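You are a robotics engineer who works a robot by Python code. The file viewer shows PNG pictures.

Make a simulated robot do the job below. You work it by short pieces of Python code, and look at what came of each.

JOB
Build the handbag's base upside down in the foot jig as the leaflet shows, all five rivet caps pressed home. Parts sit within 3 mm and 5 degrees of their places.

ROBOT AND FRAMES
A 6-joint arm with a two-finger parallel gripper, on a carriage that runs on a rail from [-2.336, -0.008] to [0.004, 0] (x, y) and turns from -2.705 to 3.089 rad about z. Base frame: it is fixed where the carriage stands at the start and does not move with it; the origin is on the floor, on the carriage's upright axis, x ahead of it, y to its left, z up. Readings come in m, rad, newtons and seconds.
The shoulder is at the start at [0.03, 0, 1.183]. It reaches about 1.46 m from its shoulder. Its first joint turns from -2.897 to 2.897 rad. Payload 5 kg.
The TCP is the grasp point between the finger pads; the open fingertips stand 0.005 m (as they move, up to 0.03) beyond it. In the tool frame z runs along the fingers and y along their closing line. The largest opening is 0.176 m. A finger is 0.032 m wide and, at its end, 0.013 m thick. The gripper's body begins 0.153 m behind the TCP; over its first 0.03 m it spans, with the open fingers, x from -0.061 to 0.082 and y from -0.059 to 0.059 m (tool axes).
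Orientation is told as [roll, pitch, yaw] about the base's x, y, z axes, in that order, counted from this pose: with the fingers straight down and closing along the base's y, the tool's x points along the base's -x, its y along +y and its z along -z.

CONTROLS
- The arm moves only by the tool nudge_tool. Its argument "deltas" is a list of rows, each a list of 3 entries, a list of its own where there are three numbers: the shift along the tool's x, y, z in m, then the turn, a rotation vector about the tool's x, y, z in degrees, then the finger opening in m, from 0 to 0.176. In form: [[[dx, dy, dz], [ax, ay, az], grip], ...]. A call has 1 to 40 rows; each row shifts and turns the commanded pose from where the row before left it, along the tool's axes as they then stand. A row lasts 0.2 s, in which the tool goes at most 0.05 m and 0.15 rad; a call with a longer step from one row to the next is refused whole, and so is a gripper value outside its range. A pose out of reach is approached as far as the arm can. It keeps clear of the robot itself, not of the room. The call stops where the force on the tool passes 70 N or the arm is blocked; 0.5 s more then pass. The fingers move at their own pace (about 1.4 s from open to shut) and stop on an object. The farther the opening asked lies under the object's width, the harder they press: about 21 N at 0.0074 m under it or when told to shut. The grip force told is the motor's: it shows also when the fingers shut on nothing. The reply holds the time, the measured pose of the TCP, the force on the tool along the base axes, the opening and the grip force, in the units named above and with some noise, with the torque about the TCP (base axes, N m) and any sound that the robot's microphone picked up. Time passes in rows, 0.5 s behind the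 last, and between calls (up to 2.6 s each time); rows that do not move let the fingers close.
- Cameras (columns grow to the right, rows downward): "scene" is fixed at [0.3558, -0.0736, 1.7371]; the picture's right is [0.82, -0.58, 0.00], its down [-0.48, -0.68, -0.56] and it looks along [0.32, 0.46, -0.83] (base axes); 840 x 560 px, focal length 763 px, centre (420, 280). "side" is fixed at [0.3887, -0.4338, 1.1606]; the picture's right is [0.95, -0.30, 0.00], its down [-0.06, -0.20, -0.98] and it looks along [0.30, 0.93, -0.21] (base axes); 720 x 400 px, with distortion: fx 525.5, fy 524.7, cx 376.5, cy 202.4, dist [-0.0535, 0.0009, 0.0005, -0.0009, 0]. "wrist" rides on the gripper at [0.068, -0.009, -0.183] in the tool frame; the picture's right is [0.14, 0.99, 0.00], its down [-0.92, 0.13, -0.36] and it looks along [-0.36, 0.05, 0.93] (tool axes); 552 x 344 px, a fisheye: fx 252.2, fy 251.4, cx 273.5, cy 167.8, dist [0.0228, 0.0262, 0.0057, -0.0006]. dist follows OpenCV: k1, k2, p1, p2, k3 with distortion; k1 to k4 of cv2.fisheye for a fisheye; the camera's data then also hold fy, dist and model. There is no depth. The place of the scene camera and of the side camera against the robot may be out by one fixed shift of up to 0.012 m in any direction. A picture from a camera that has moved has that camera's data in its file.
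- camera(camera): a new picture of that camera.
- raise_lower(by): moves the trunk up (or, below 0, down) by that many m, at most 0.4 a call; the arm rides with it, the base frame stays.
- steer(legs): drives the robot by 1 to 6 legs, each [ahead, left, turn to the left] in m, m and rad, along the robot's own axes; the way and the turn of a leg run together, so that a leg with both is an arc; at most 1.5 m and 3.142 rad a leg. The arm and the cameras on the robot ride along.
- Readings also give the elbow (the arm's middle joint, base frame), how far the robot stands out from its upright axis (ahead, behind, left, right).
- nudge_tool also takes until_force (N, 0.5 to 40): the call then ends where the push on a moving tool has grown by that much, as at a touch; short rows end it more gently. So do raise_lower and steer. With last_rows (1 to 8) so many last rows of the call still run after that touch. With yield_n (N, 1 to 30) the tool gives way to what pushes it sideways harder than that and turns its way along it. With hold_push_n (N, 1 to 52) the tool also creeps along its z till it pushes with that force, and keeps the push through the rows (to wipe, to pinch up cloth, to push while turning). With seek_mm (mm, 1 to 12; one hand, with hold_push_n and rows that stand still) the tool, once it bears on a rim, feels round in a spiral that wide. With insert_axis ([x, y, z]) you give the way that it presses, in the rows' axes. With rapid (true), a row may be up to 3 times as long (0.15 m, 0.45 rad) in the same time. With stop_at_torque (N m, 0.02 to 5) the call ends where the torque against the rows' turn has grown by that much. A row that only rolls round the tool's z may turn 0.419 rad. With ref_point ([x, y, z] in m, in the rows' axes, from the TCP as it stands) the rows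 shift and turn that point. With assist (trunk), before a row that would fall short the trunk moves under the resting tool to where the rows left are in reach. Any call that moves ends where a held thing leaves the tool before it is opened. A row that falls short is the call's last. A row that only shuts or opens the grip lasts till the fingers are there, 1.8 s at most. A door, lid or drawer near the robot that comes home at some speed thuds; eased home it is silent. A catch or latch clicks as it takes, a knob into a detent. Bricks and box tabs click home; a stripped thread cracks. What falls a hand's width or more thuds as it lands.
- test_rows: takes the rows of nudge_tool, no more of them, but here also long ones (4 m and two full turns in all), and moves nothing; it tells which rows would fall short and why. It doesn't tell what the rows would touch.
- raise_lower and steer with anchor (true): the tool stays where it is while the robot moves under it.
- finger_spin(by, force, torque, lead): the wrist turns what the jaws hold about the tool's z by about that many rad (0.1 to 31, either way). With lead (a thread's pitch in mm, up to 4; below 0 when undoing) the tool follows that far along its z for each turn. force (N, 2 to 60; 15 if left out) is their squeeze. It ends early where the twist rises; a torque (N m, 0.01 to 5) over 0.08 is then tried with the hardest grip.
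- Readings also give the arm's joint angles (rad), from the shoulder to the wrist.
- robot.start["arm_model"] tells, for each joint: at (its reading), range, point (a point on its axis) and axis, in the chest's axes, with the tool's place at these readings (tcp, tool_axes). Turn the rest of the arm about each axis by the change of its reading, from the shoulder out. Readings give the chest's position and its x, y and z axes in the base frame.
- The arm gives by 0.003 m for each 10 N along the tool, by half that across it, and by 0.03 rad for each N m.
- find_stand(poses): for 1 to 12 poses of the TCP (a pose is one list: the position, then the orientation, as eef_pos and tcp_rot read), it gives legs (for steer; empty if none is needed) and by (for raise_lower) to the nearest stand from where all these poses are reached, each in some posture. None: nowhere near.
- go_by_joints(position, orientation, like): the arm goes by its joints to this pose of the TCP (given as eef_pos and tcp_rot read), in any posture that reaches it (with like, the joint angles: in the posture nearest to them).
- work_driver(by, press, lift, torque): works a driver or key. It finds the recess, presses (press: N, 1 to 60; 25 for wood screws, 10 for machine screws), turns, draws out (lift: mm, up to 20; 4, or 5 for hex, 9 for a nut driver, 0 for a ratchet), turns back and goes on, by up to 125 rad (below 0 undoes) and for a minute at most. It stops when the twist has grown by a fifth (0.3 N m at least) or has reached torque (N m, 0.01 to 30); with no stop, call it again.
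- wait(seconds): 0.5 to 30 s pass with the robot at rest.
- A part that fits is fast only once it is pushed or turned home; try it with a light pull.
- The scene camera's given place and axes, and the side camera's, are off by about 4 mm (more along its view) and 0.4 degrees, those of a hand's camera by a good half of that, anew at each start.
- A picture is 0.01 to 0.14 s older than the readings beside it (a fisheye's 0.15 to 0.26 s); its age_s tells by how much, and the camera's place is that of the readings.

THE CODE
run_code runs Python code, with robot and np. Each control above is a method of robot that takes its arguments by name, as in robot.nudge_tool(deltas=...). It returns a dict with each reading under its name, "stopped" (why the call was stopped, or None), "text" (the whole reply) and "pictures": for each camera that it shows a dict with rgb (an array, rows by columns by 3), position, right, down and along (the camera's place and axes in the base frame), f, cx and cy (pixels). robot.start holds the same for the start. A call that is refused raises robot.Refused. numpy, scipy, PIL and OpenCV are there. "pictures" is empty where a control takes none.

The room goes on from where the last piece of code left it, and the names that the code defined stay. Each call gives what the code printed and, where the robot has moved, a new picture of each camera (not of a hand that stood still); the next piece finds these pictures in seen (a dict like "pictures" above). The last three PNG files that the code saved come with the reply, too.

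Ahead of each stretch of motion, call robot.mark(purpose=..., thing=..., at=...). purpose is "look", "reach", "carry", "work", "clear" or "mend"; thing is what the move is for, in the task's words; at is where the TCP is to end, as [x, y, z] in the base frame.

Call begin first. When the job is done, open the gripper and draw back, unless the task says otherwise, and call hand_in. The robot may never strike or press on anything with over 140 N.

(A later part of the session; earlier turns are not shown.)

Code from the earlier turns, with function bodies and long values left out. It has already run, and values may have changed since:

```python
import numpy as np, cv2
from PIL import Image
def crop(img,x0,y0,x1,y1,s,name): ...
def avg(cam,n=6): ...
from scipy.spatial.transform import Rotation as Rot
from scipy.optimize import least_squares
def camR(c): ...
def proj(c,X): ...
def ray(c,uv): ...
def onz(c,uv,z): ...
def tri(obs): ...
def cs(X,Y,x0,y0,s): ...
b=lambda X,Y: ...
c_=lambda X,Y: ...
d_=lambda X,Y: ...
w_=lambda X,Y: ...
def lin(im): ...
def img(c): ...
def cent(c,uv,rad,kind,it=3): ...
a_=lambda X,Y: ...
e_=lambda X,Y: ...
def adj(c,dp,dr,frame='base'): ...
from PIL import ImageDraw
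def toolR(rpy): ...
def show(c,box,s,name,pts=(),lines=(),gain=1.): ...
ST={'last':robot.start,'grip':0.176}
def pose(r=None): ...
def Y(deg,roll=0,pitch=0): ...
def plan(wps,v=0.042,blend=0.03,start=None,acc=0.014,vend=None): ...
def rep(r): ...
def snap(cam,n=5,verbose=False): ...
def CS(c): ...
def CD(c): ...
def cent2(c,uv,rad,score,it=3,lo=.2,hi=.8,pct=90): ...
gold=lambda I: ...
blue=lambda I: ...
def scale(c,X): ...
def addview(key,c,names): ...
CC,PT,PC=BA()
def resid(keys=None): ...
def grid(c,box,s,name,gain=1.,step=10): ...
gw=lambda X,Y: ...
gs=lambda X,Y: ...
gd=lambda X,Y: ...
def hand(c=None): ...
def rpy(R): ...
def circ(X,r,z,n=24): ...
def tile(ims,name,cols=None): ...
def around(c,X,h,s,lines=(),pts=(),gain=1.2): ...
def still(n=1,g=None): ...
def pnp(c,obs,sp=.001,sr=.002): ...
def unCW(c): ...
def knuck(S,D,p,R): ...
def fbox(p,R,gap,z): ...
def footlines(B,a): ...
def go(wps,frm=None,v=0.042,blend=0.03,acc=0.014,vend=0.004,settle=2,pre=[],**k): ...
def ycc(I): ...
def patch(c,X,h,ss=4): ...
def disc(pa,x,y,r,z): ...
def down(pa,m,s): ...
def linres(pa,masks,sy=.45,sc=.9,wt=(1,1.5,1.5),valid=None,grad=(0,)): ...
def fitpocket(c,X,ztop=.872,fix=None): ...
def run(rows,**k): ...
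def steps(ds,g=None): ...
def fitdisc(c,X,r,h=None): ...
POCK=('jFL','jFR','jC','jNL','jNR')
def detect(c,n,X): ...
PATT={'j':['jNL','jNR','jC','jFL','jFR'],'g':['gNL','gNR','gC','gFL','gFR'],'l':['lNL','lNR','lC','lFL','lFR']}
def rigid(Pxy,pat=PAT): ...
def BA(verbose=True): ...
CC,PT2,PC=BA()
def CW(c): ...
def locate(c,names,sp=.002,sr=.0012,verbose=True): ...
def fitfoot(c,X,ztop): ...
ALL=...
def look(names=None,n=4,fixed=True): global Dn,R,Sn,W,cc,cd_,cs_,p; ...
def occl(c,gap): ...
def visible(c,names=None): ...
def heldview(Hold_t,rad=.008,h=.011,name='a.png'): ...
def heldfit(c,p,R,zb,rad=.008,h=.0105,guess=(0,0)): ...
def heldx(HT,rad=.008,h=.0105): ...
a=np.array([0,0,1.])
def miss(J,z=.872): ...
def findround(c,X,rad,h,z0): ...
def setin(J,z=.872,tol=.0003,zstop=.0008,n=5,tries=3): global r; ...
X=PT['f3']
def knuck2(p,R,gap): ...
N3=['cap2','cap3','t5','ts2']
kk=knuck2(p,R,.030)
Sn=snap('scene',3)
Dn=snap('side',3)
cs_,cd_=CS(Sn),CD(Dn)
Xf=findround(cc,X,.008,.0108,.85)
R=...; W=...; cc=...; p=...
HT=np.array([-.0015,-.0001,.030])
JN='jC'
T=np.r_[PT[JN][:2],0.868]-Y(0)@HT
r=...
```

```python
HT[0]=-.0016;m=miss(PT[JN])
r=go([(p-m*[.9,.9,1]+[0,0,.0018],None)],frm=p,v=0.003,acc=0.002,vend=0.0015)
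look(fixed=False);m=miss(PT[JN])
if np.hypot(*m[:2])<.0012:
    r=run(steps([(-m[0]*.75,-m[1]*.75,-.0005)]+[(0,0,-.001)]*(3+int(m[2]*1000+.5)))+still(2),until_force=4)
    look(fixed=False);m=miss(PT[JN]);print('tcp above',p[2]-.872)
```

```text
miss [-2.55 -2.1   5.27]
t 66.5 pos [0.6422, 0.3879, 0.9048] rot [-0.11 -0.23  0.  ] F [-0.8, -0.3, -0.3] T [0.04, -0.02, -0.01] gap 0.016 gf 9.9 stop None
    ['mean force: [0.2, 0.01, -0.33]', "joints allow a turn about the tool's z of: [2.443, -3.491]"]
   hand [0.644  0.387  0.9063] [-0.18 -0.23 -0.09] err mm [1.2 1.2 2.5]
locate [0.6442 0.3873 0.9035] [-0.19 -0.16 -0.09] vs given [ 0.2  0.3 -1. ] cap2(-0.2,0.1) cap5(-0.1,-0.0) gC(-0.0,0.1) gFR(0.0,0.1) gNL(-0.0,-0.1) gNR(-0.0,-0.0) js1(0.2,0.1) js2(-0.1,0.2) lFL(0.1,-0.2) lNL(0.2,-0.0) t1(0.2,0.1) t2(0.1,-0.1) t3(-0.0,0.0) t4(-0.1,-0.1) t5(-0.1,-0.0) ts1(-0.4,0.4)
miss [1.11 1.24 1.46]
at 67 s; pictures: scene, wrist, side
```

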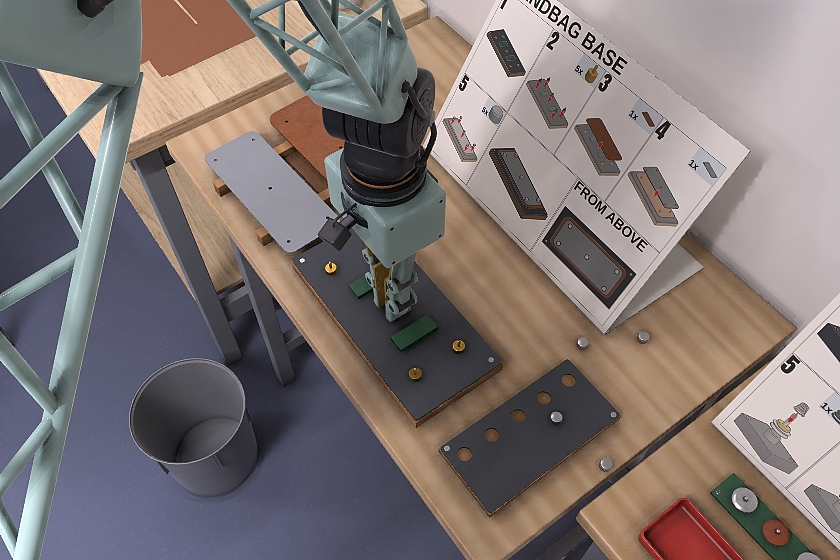

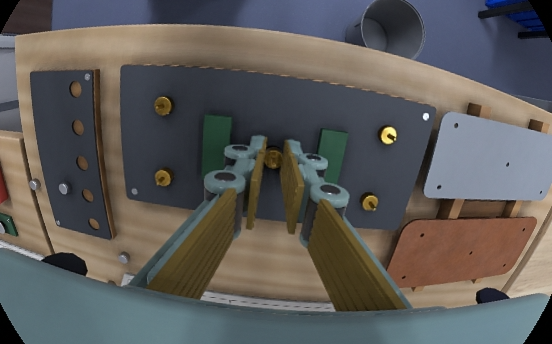

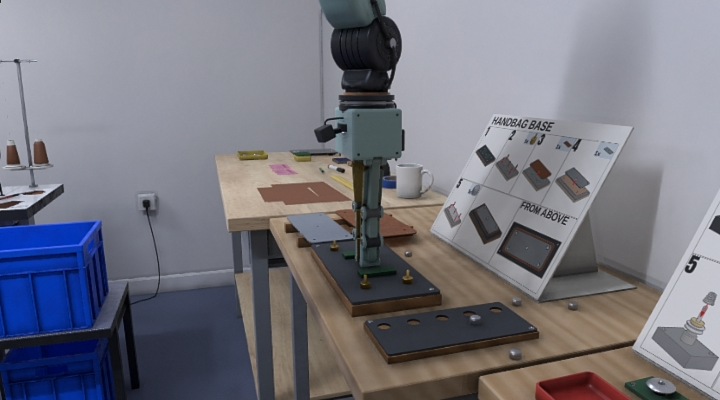

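```python
r=run(steps([(-m[0]*.65,-m[1]*.65,-.0003),(0,0,0)]+[(0,0,-.001)]*4)+still(2),until_force=4)
look(fixed=False);m=miss(PT[JN]);print('tcp above',p[2]-.872)
```

```text
t 68.5 pos [0.6399, 0.3881, 0.9024] rot [-0.11 -0.23  0.  ] F [0.7, -0.1, 0.1] T [0.02, 0.0, -0.02] gap 0.016 gf 10.4 stop stopped in row 7: the force on the tool changed by as much as was asked; the commanded pose now lies on the row's line, as far along as the tool got
    ["joints allow a turn about the tool's z of: [2.443, -3.491]", "stopped in row 7: the force on the tool changed by as much as was asked; the commanded pose now lies on the row's line, as far along as the tool got"]
locate [0.6428 0.3867 0.902 ] [-0.11 -0.14 -0.07] vs given [0.2 0.4 0.1] cap2(-0.0,0.2) cap5(0.1,-0.1) gC(0.3,-0.1) gFR(-0.0,0.1) gNL(0.0,0.1) gNR(-0.0,0.0) js1(0.3,0.0) js2(-0.2,0.3) lFL(-0.0,0.0) lNL(-0.0,-0.2) t1(0.1,0.2) t2(-0.0,-0.1) t3(0.0,0.0) t4(-0.0,-0.2) t5(-0.1,-0.1) ts1(-0.4,0.5)
miss [-0.28  0.7   0.03]
tcp above 0.0300264501835652
at 68 s; pictures: scene, wrist, side
```

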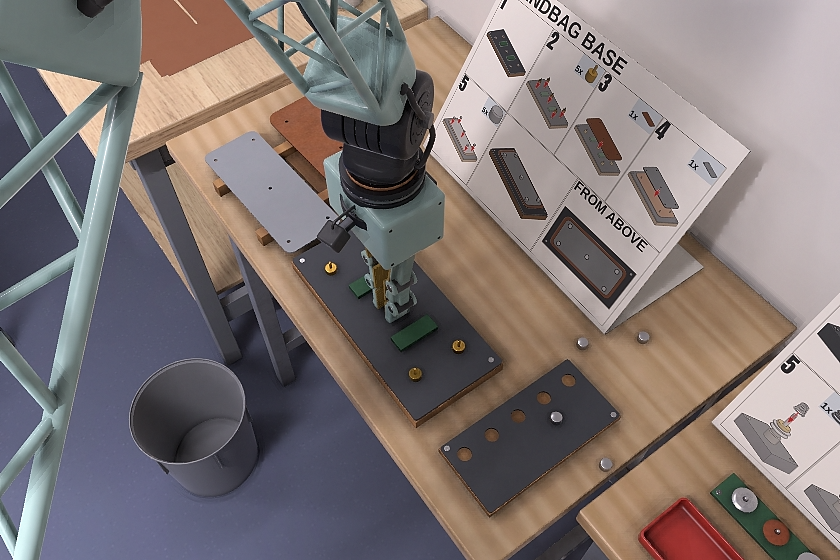

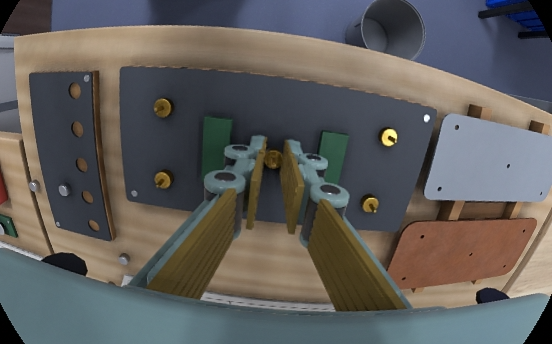

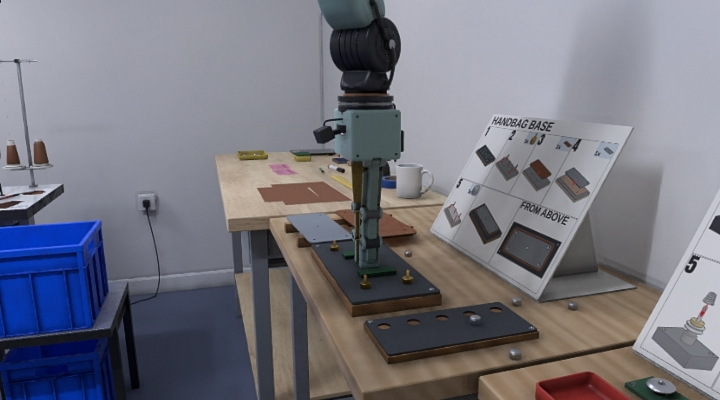

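```python
r=run(steps([(-m[0]*.8,-m[1]*.95,0),(0,0,0)]+[(0,0,-.001)]*3)+still(2),until_force=4)
look(fixed=False);m=miss(PT[JN]);print('tcp above',p[2]-.872)
```

```text
t 70.0 pos [0.6415, 0.3864, 0.9003] rot [-0.06 -0.29 -0.11] F [0.6, 0.1, 2.6] T [0.02, -0.06, -0.04] gap 0.016 gf 9.4 stop None
    ['mean force: [0.14, 1.05, 1.9]', "joints allow a turn about the tool's z of: [2.443, -3.491]"]
locate [0.6433 0.3863 0.9005] [-0.09 -0.2  -0.04] vs given [0.  1.1 0.4] cap2(-0.1,0.1) cap5(-0.0,-0.2) gC(0.1,-0.1) gFR(-0.2,0.0) gNL(-0.0,0.0) gNR(0.2,-0.1) js1(0.1,-0.0) js2(-0.2,0.3) lFL(0.1,-0.0) lNL(0.0,0.0) t1(0.3,0.2) t2(0.0,-0.1) t3(0.0,0.0) t4(-0.1,-0.1) t5(-0.1,0.1) ts1(-0.2,0.4)
miss [ 0.25  0.32 -1.48]
tcp above 0.028515333037847035
at 70 s; pictures: scene, wrist, side
```

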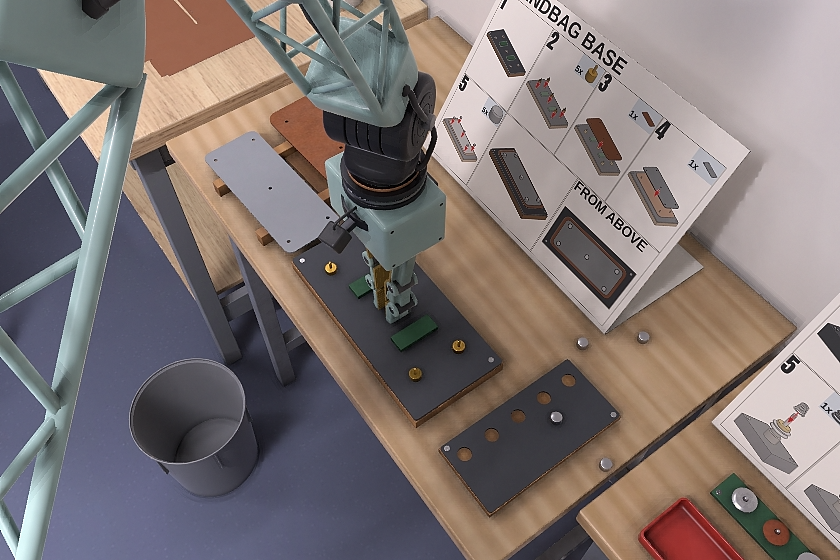

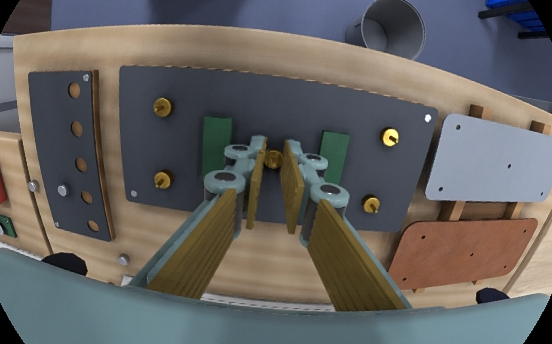

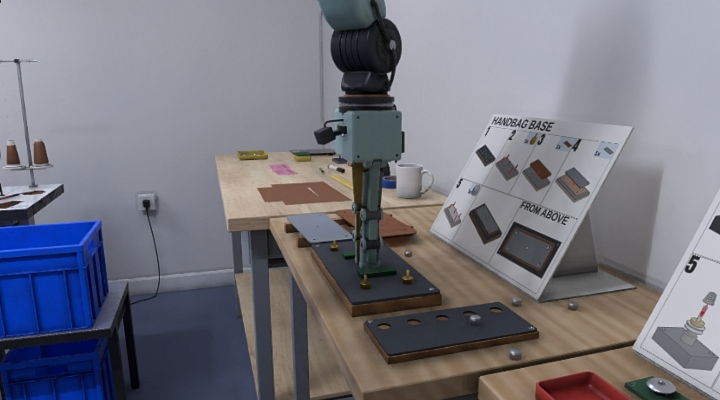

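```python
robot.mark(purpose='clear',thing='fifth foot',at=[p[0],p[1],0.94])
r=run(still(1,0.030))
look();Wfeet=W;cfeet=cc
ims=[around(cc,np.r_[PT[n][:2],.879],16,11,footlines(np.r_[PT[n][:2],.8685],a)) for n in POCK]+[around(cd_,np.r_[PT[n][:2],.879],16,11,footlines(np.r_[PT[n][:2],.8685],a)) for n in POCK]
tile(ims,'a.png',5)
from scipy.ndimage import map_coordinates as mc
def ortho(c,cen,th,z,hw,hl,res=.0003):
    xs=np.arange(-hw,hw,res);ys=np.arange(-hl,hl,res);yy,xx=np.meshgrid(ys,xs)
    X=np.c_[cen[0]+xx.ravel()*np.cos(th)-yy.ravel()*np.sin(th),cen[1]+xx.ravel()*np.sin(th)+yy.ravel()*np.cos(th),np.full(xx.size,z)]
    uv=proj(c,X);I=img(c);return np.stack([mc(I[...,k],[uv[:,1],uv[:,0]],order=3,mode='nearest').reshape(xx.shape) for k in range(3)],-1),xs,ys
def orthoim(c,cen,th,z,hw,hl,res=.0003,gain=1.1):
    O,xs,ys=ortho(c,cen,th,z,hw,hl,res);im=Image.fromarray(np.clip(O*gain,0,255).astype(np.uint8));d=ImageDraw.Draw(im)
    for v in np.arange(-int(hl*100),int(hl*100)+1): x=(v/100+hl)/res;d.line([(x,0),(x,8)],fill='red');d.text((x+1,8),str(v),fill='red')
    for v in np.arange(-int(hw*100),int(hw*100)+1): y=(v/100+hw)/res;d.line([(0,y),(8,y)],fill='red');d.text((10,y-5),str(v),fill='red')
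    return im
lc,lth,_=rigid(np.array([PT[n][:2] for n in PATT['l']]));gc,gth,_=rigid(np.array([PT[n][:2] for n in PATT['g']]));jc,jth,_=rigid(np.array([PT[n][:2] for n in PATT['j']]))
orthoim(CC['w4'],(lc+gc)/2,lth,.874,.145,.15).save('b.png')
show(CC['d'],(275,200,425,250),12,'c.png',gain=1.4)
```

```text
t 70.8 pos [0.6401, 0.3853, 0.9021] rot [-0.06 -0.23 -0.11] F [-0.3, -0.2, 4.9] T [-0.02, 0.09, 0.01] gap 0.03 gf 0.1 stop None
    ['mean force: [1.05, 0.69, 4.02]', "joints allow a turn about the tool's z of: [2.443, -3.491]"]
locate [0.6429 0.385  0.9013] [-0.07 -0.24 -0.14] vs given [ 0.2 -0.5 -0.7] cap5(0.2,-0.3) gC(0.1,-0.2) gFR(-0.2,0.1) gNL(0.1,0.1) gNR(-0.0,-0.0) js1(0.2,0.1) js2(-0.2,0.2) lFL(0.0,-0.1) lNL(0.1,-0.1) t1(0.1,0.2) t2(0.0,-0.0) t3(-0.1,-0.0) t4(-0.0,-0.1) t5(-0.1,-0.1) ts1(-0.3,0.7)
at 71 s; pictures: scene, wrist, side, a.png, b.png, c.png
```

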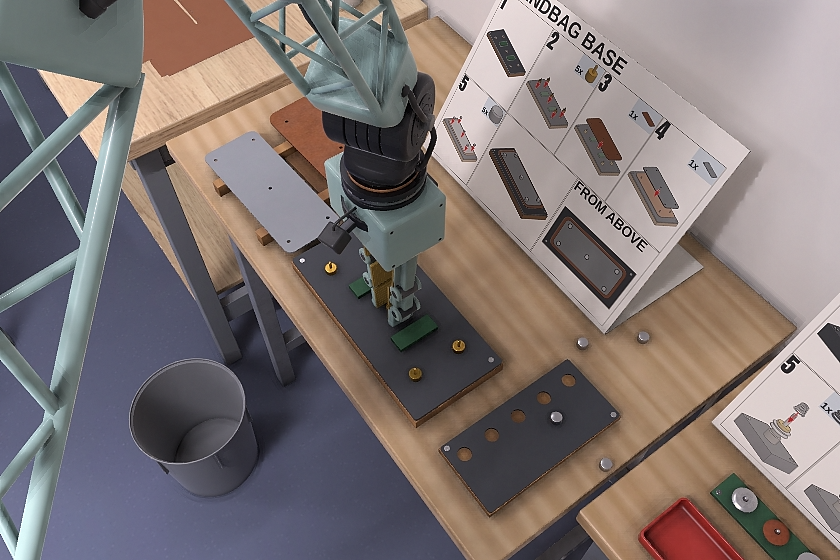

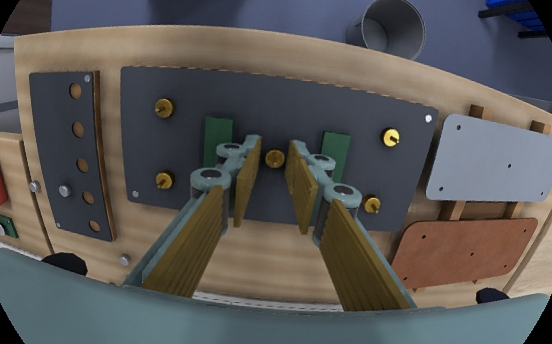

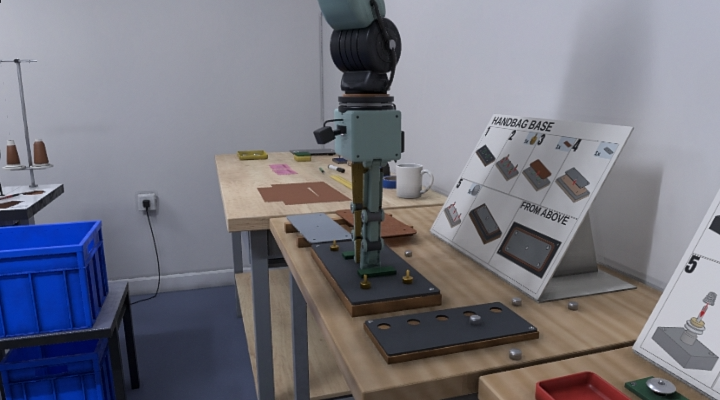

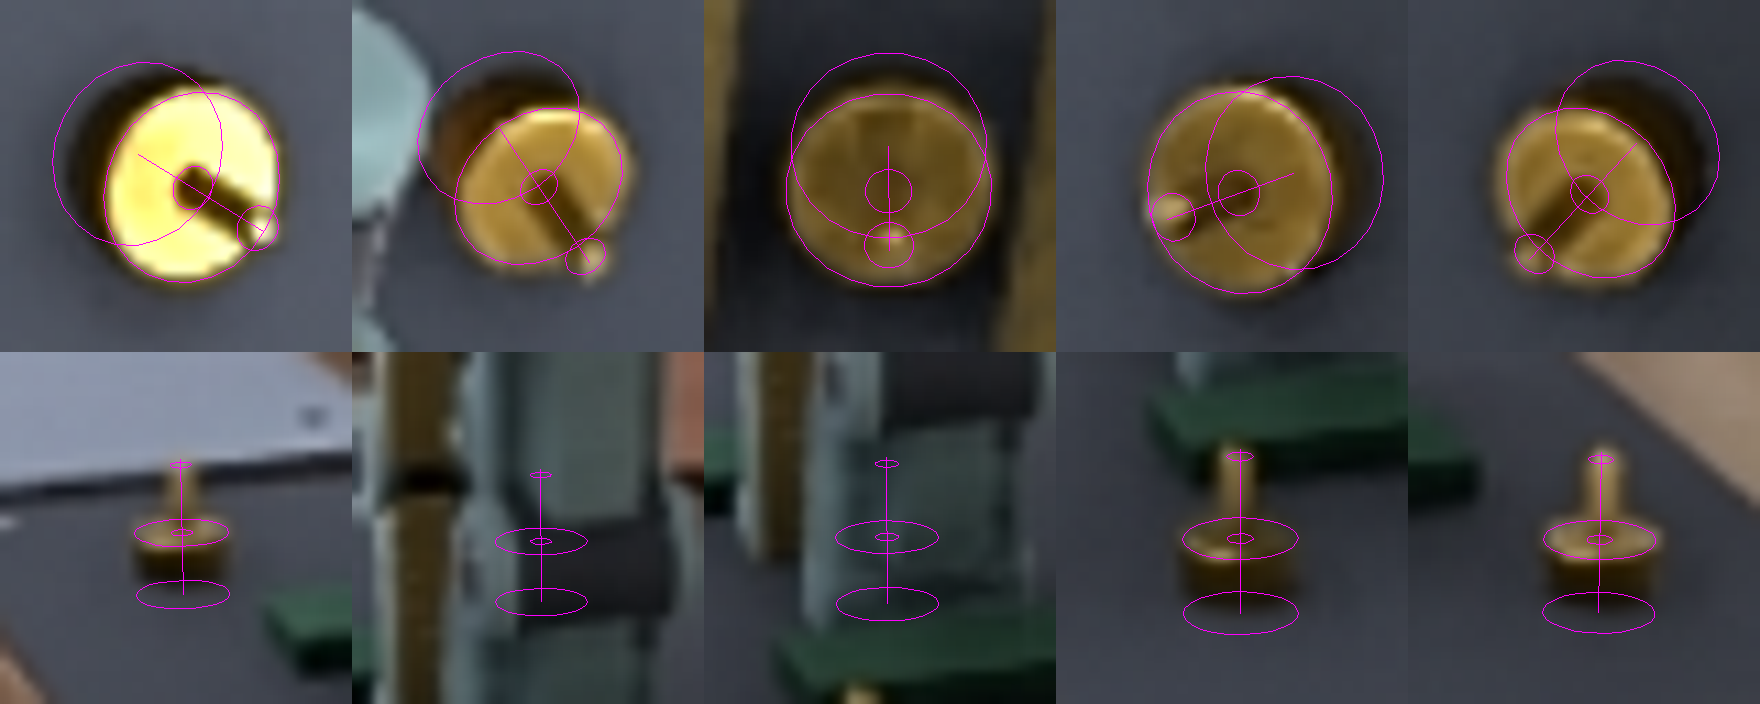

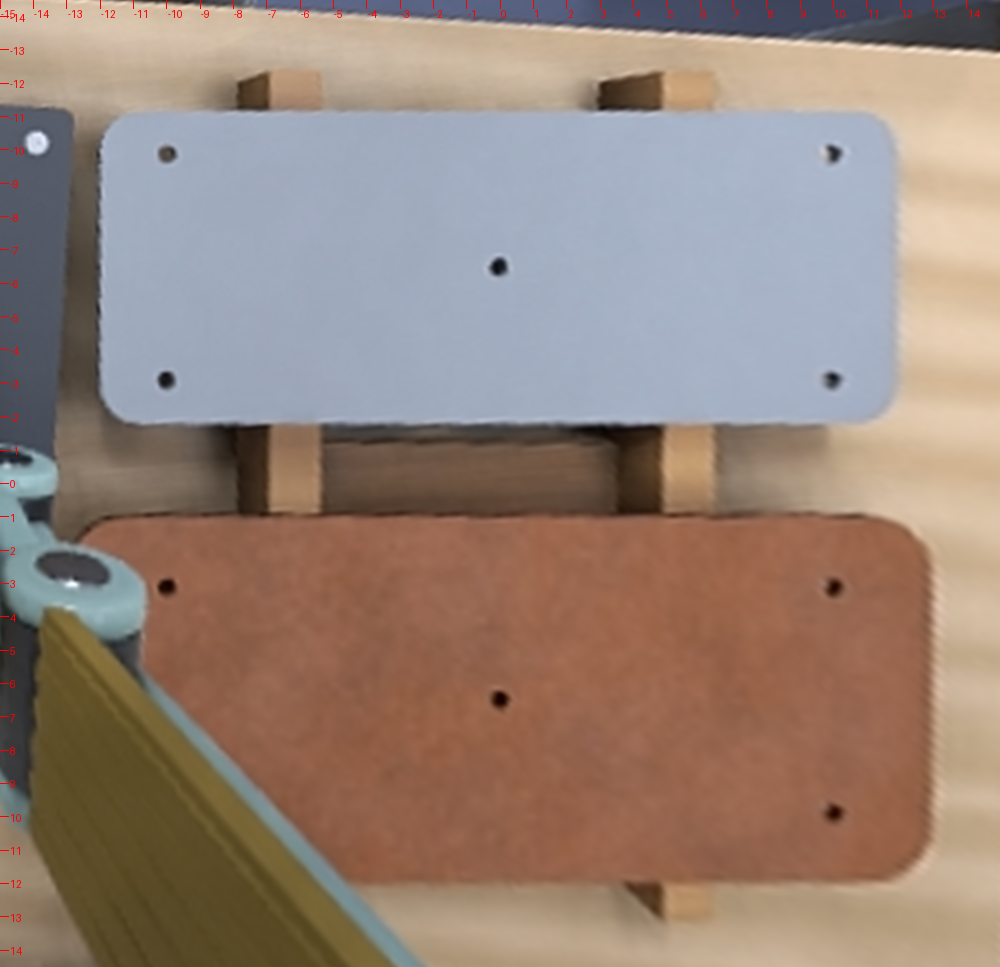

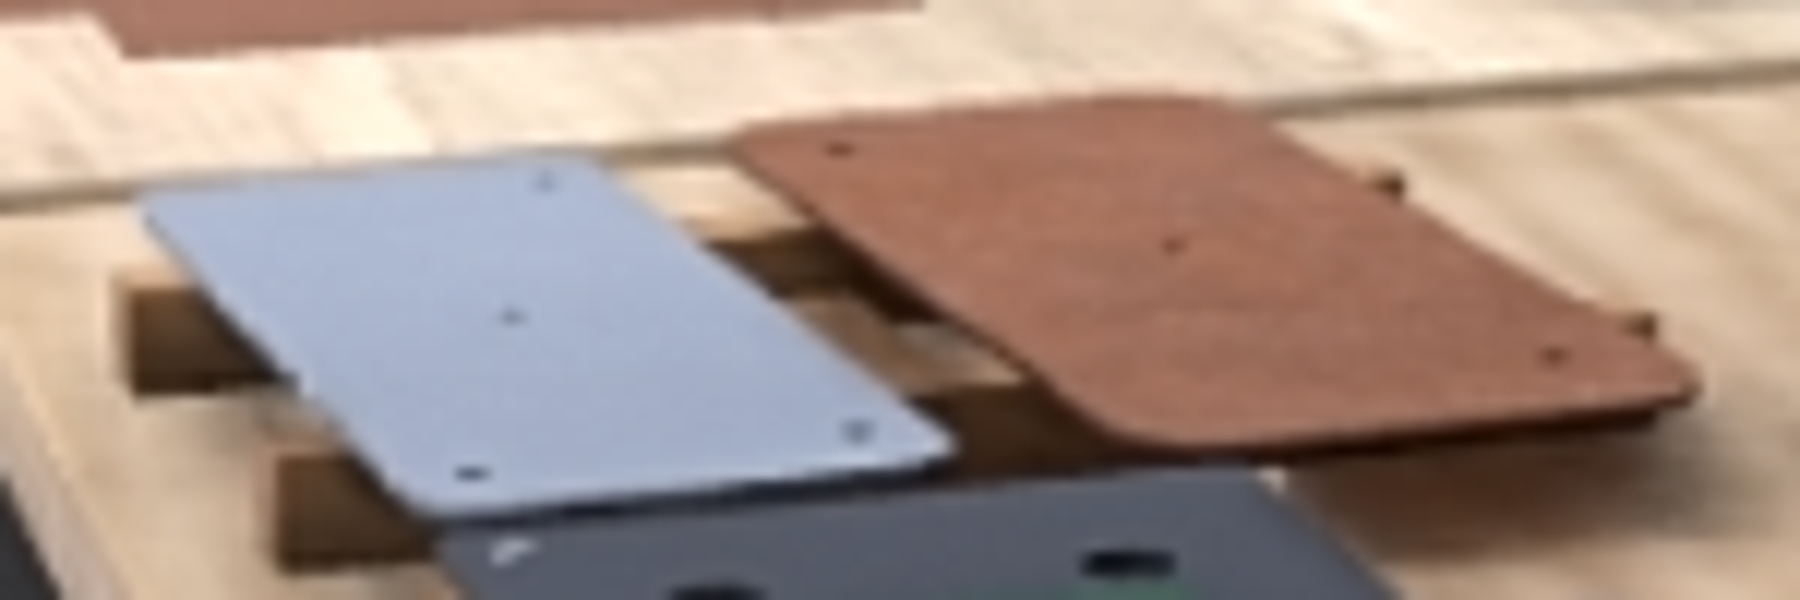

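```python
def ext(gap): return .030-(.0915-np.sqrt(.0915**2-(gap/2+.0194-.0445)**2))
print([round(ext(g),4) for g in(.016,.094,.108,.11,.124)],lc,np.degrees(lth))
G=np.r_[lc,.8905];YL=90+np.degrees(lth)
wps=[((p[0],p[1],0.945),None,0.030),((G[0],G[1],0.95),Y(YL),0.124),((G[0],G[1],0.908),None)]
print(robot.test_rows(deltas=plan(wps,start=(p,ST['cmdR'])))['text'])
robot.mark(purpose='reach',thing='leather panel',at=G.round(4).tolist())
r=go(wps,frm=p,blend=0.02,settle=3)
def occl(c,gap):
    p,R=hand(c);m=np.zeros(c['rgb'].shape[:2],np.uint8);g=gap/2;cw=adj(c,PC[12:15],PC[15:18],'cam')
    dz=ext(gap)-.0294;t=np.linspace(0,6.28,12)
    for s in(-1,1):
        boxes=[[(x,s*y,z+dz) for x in(-.016,.016) for y in(g,g+.012) for z in(.029,-.06)]]
        for zk,yk in((-.0158,.018),(-.066,.0195)): boxes.append([(x,s*(g+yk+.0095*np.cos(a)),zk+dz+.0095*np.sin(a)) for x in(-.0166,.0166) for a in t])
        boxes.append([(x,s*y,-.07+dz) for x in(-.015,.015) for y in(g+.012,g+.026)]+[(x,s*y,-.15) for x in(-.015,.015) for y in(.03+g*.12,.048+g*.12)])
        for box in boxes: cv2.fillConvexPoly(m,cv2.convexHull(proj(cw,p+np.array(box)@R.T).round().astype(np.int32)),1)
    m[300:]=1;yy,xx=np.mgrid[:m.shape[0],:m.shape[1]];m[np.hypot(xx-273.5,yy-168)>275]=1;m[(yy>250)&(abs(xx-275)>170)]=1
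    return m
look()
print('tool offset of leather centre',(R.T@(np.r_[lc,.874]-p)*1e3).round(1))
pp=np.r_[lc,.8905]
show(cc,(100,0,450,320),4,'a.png',[PT[n] for n in ALL],fbox(pp,R,.124,.0165))
```

```text
[np.float64(0.0284), np.float64(0.0273), np.float64(0.0253), np.float64(0.025), np.float64(0.0222)] [0.74385196 0.67307445] 3.7612547383478905
every row is in reach
t 74.9 pos [0.741, 0.6742, 0.9058] rot [-0.17  0.   93.74] F [-0.1, -1.3, -0.1] T [-0.05, 0.0, -0.05] gap 0.1237 gf 0.0 stop None
    ['mean force: [-0.01, 0.03, 0.17]', "joints allow a turn about the tool's z of: [3.84, -2.094]"]
   hand [0.7434 0.6749 0.9083] [-0.22  0.11 93.69] err mm [-0.5  1.8  0.3]
locate [0.743  0.6741 0.9054] [-0.22  0.1  93.69] vs given [-0.3 -0.8 -1. ] gC(-0.4,-0.2) gFR(-0.2,-0.1) gNL(0.5,-0.1) gNR(-0.3,0.1) js1(0.1,-0.4) lC(-0.1,-0.0) lFL(0.2,0.3) lFR(-0.2,-0.0) lNL(0.6,0.0) lNR(0.0,0.3)
tool offset of leather centre [ 1.1 -0.6 31.4]
at 75 s; pictures: scene, wrist, side, a.png
```

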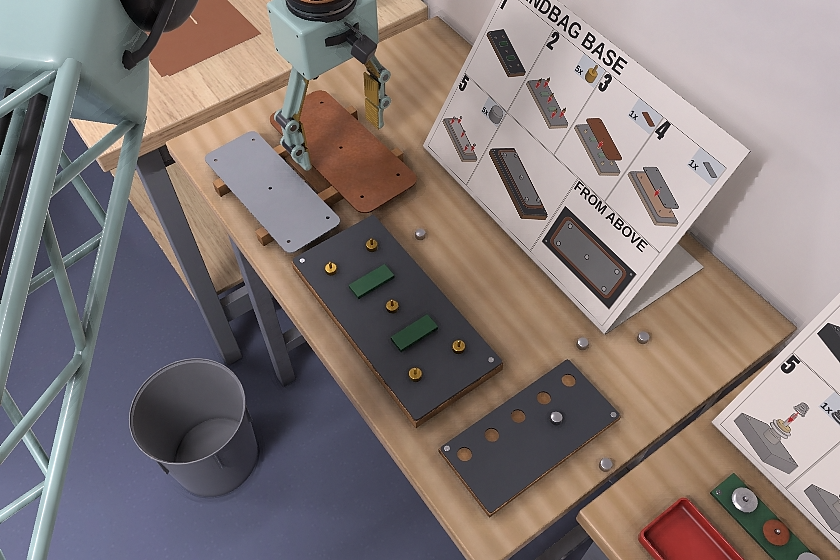

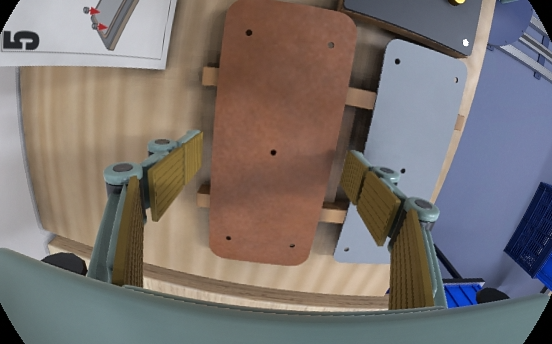

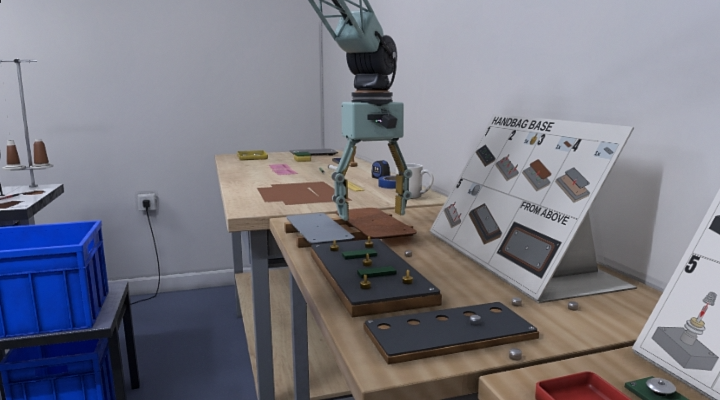

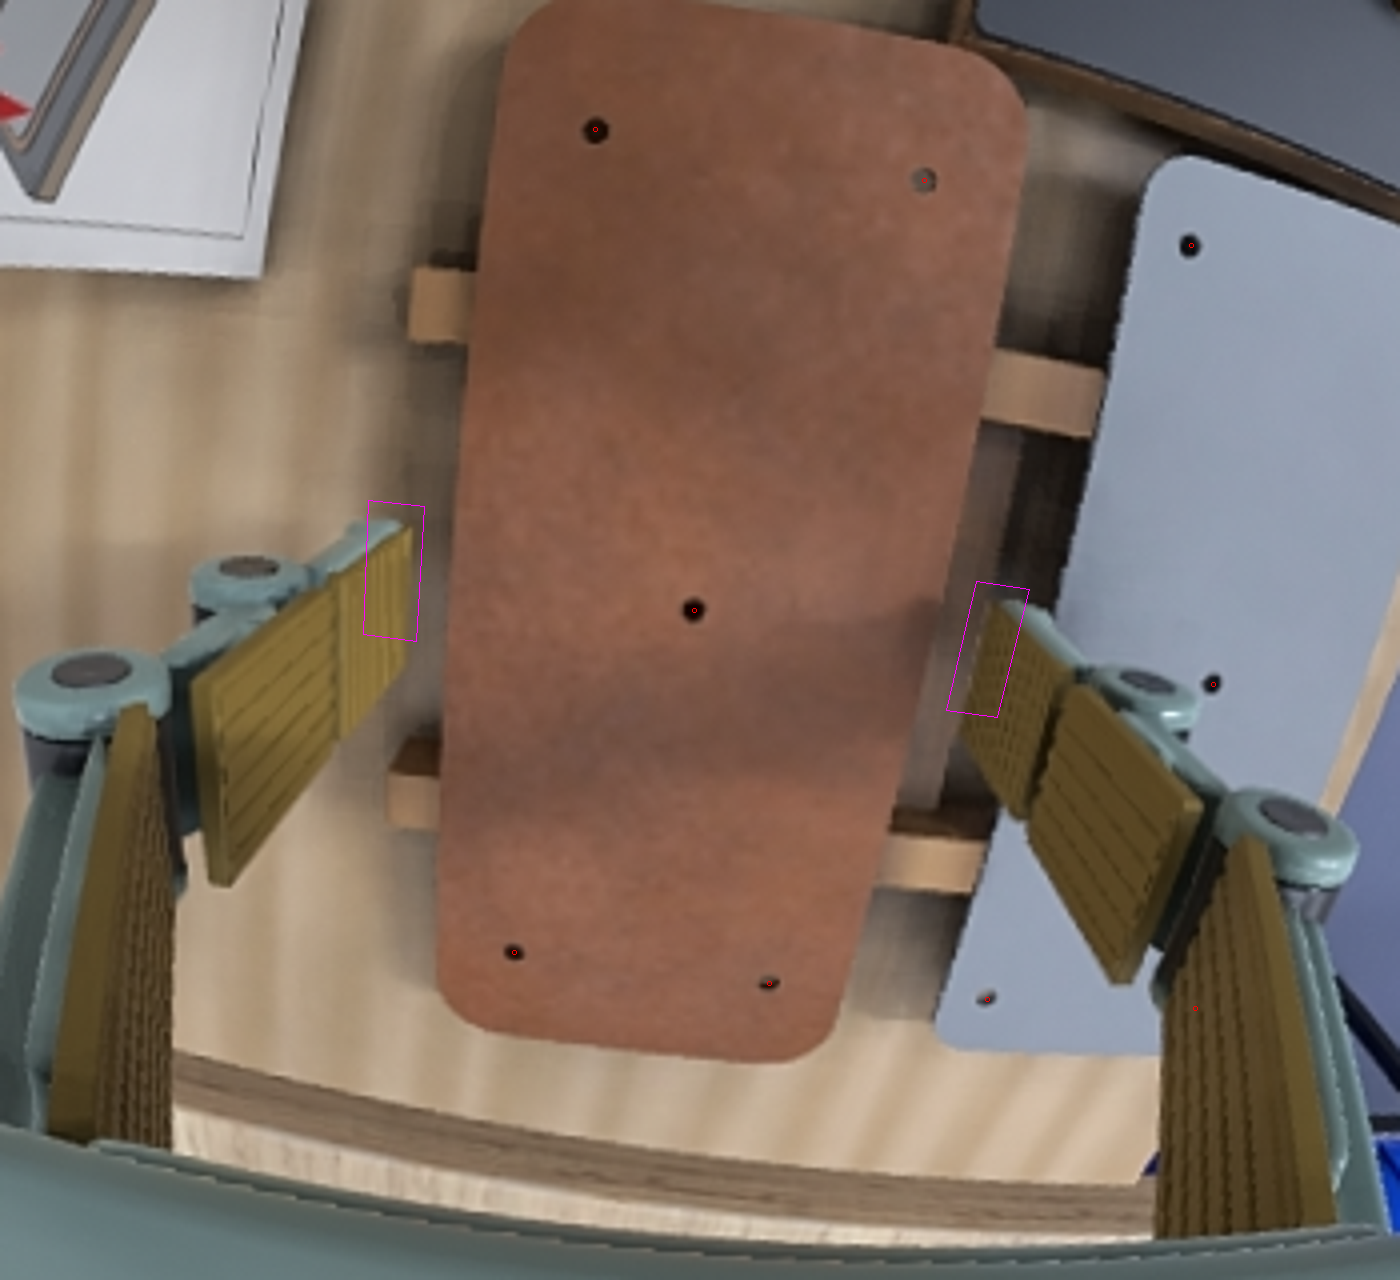

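```python
Spins=snap('scene',8);Dpins=snap('side',8)
r=go([((G[0],G[1]-.0003,0.8908),None)],frm=p+[0,0,.0005],v=0.006,acc=0.004,vend=0.002,settle=2,until_force=4)
look(fixed=False);o=R.T@(np.r_[lc,.874]-p);print('offset',(o*1e3).round(1))
if not r['stopped'] and abs(o[1])<.002 and abs(p[2]-.8906)<.0012:
    r=run(still(2,0.103));look()
    L=fbox(p,R,.110,ext(.11));show(cd_,(325,170,420,235),14,'a.png',lines=L,gain=1.4)
```

```text
t 76.3 pos [0.7425, 0.6731, 0.8918] rot [-0.17  0.   93.74] F [0.5, -0.2, -0.3] T [0.01, -0.03, -0.01] gap 0.1237 gf 0.0 stop None
    ['mean force: [0.26, 0.02, 0.09]', "joints allow a turn about the tool's z of: [3.84, -2.094]"]
   hand [0.7424 0.6725 0.8939] [-0.19  0.11 93.75] err mm [-1.4 -0.3  3.1]
locate [0.7433 0.6724 0.8904] [-0.19  0.1  93.69] vs given [ 0.9 -0.1 -1.6] gC(-0.3,-0.4) gFR(-0.2,-0.2) gNL(0.5,-0.0) gNR(-0.4,-0.1) js1(0.2,-0.4) lC(0.0,0.0) lFL(0.2,0.5) lFR(-0.2,0.0) lNL(0.5,0.0) lNR(-0.0,0.4)
offset [-0.6 -0.5 16.4]
t 77.6 pos [0.7426, 0.6731, 0.8919] rot [-0.17  0.   93.74] F [-1.6, 0.2, -0.8] T [-0.06, 0.08, 0.01] gap 0.1099 gf 16.2 stop None
    ['mean force: [0.11, -0.04, -0.02]', "joints allow a turn about the tool's z of: [3.84, -2.094]"]
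locate [0.7436 0.6725 0.8907] [-0.23  0.11 93.68] vs given [ 1.1 -0.1 -1.5] gC(-0.3,-0.3) gFR(-0.3,-0.2) gNL(0.4,-0.0) gNR(-0.5,-0.1) js1(0.2,-0.5) lC(0.0,0.1) lFL(0.3,0.6) lFR(-0.1,0.0) lNL(0.3,-0.1) lNR(0.0,0.2)
at 78 s; pictures: scene, wrist, side, a.png
```

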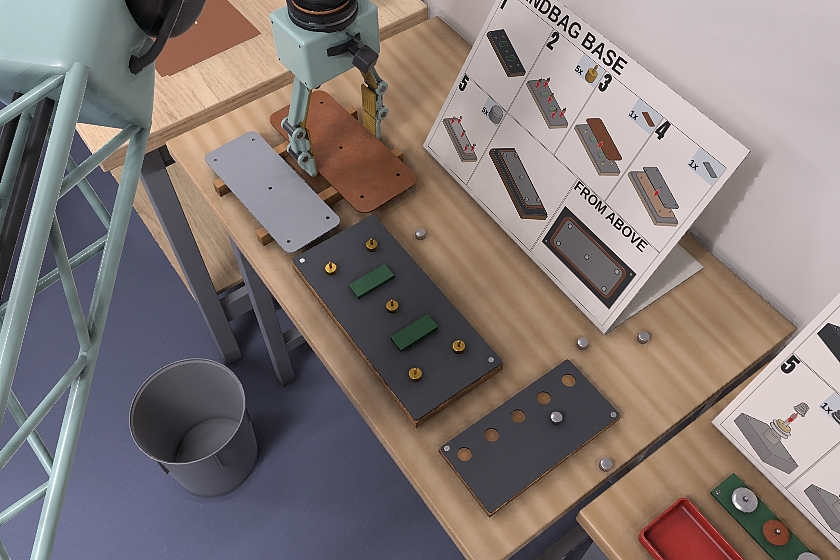

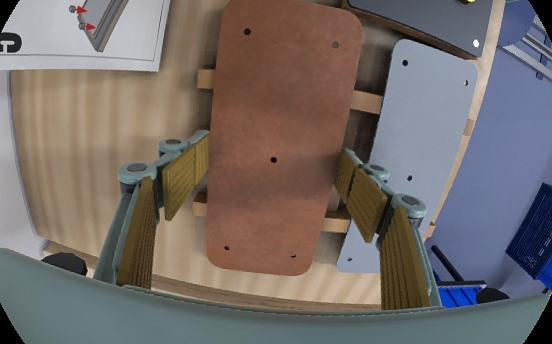

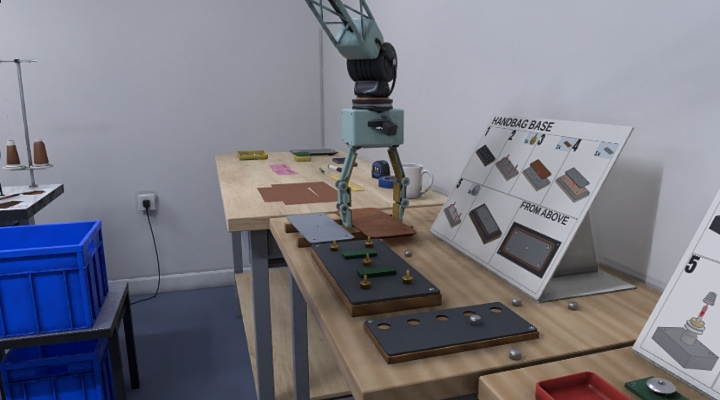

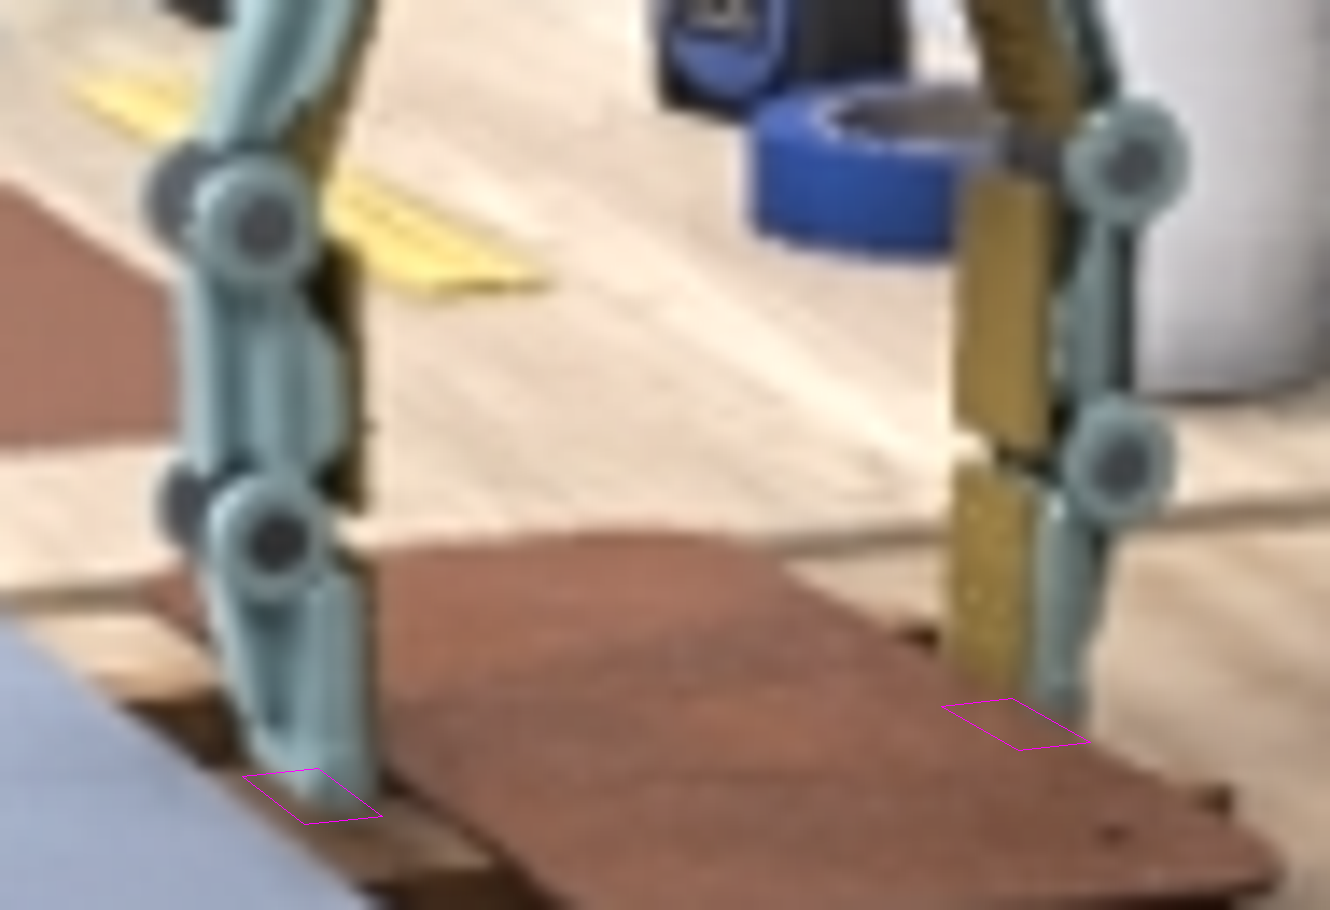

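```python
def knuck2(p,R,gap):
    out=[];dz=ext(gap)-.0296
    for s in(-1,1):
        for yk,zk in((.0194,-.066),(.0181,-.01575)):
            X=p+R@np.array([.0166,s*(gap/2+yk),zk+dz]);ob=[(c,cent(c,proj(c,X)[0],rad,'dark')) for c,rad in((cd_,(3.5,3.5)),(cc,(9,5) if zk>-.03 else (14,7)))]
            out.append(tri(ob)-X)
    return np.array(out)*1e3
print(knuck2(p,R,.110).round(1))
def fithole(c,X,r=.0025,th=.003):
    pa=patch(c,X,int(scale(c,X)*r+3))
    def f(q):
        t=disc(pa,q[0],q[1],r,X[2]);bt=disc(pa,q[0],q[1],r,X[2]-th)*t;return linres(pa,[1-t,bt,t-bt],grad=(0,),wt=(1,1,1))
    s=least_squares(lambda e:f(X[:2]+(e-1)*1e-3),np.ones(2),diff_step=.03);return np.r_[X[:2]+(s.x-1)*1e-3,X[2]],np.sqrt(np.mean(s.fun**2))
H=np.array([fithole(cc,PT[n])[0] for n in PATT['l']]);print(((H-np.array([PT[n] for n in PATT['l']]))*1e3).round(2))
HL=(H-p)@R;print((HL*1e3).round(2));uv0=proj(cc,H);Wgrip=W
```

```text
[[ 0.4  0.9 -0.4]
 [-0.1  0.3  0.4]
 [ 1.9  0.5  0.2]
 [ 1.7  0.6  0.5]]
[[-0.    0.1   0.  ]
 [-0.12  0.25  0.  ]
 [ 0.01  0.01  0.  ]
 [-0.11 -0.1   0.  ]
 [ 0.01 -0.03  0.  ]]
[[  99.33   33.61   16.59]
 [  99.12  -34.29   16.9 ]
 [  -0.61   -0.22   16.63]
 [-100.44   34.02   16.24]
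 [-100.59  -34.07   16.58]]
at 78 s; pictures: none, as the robot has not moved
```

```python
for n in PATT['l']: ALL.discard(n)
jc,jth,_=rigid(np.array([PT[n][:2] for n in PATT['j']]))
dth=np.degrees(jth-rigid(H[:,:2])[1]);Rt=Rot.from_euler('z',dth,degrees=True).as_matrix()@ST['cmdR'];print(dth)
hc=HL.mean(0);T=np.r_[jc,.8825]-Rt@hc
robot.mark(purpose='carry',thing='leather panel',at=T.round(4).tolist())
r=go([((p[0],p[1],0.937),None),((T[0],T[1],0.937),Rt),(T+[0,0,.019],None)],frm=p,blend=0.02,v=0.035,acc=0.01,settle=4)
look()
H=p+HL@R.T;Hf=np.array([fithole(cc,h)[0] for h in H]);print('in-hand change',((Hf-H)*1e3).round(2).tolist())
PIN=np.array([np.r_[PT[n][:2],.8925] for n in PATT['j']])
def pmiss():
    c,th,_=rigid(H[:,:2]);print('centre miss',((c-jc)*1e3).round(2),'yaw',np.degrees(th-jth).round(2),'hole z',H[:,2].round(4));return c-jc,th-jth
pmiss()
tile([around(cc,h,9,20,[circ(h,.0025,h[2])]+[circ(q,.0018,q[2])],gain=1.8) for h,q in zip(H,PIN)]+[around(cc,h,9,20,gain=1.8) for h in H],'a.png',5)
show(cd_,(300,215,460,305),10,'b.png',list(PIN)+list(H),gain=1.5)
```

```text
-3.3763282380729427
t 81.3 pos [0.6426, 0.3868, 0.9179] rot [-0.17  0.   90.41] F [-0.5, 0.3, -0.5] T [0.0, -0.03, -0.01] gap 0.1099 gf 16.2 stop None
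    ['mean force: [-0.09, 0.24, -1.01]', "joints allow a turn about the tool's z of: [4.014, -1.92]"]
   hand [0.6433 0.386  0.9192] [-0.24 -0.1  90.28] err mm [-1.3  0.8  1.1]
locate [0.6436 0.3853 0.9175] [-0.23 -0.1  90.28] vs given [ 0.2 -0.7  0.2] gNL(-0.1,-0.1) gNR(0.1,0.1)
in-hand change [[0.3, 0.12, 0.0], [-0.04, -0.0, 0.0], [0.03, -0.04, 0.0], [0.05, -0.16, 0.0], [0.0, 0.02, 0.0]]
centre miss [-1.01  0.11] yaw -0.02 hole z [0.9006 0.9006 0.9009 0.9013 0.9013]
at 81 s; pictures: scene, wrist, side, a.png, b.png
```

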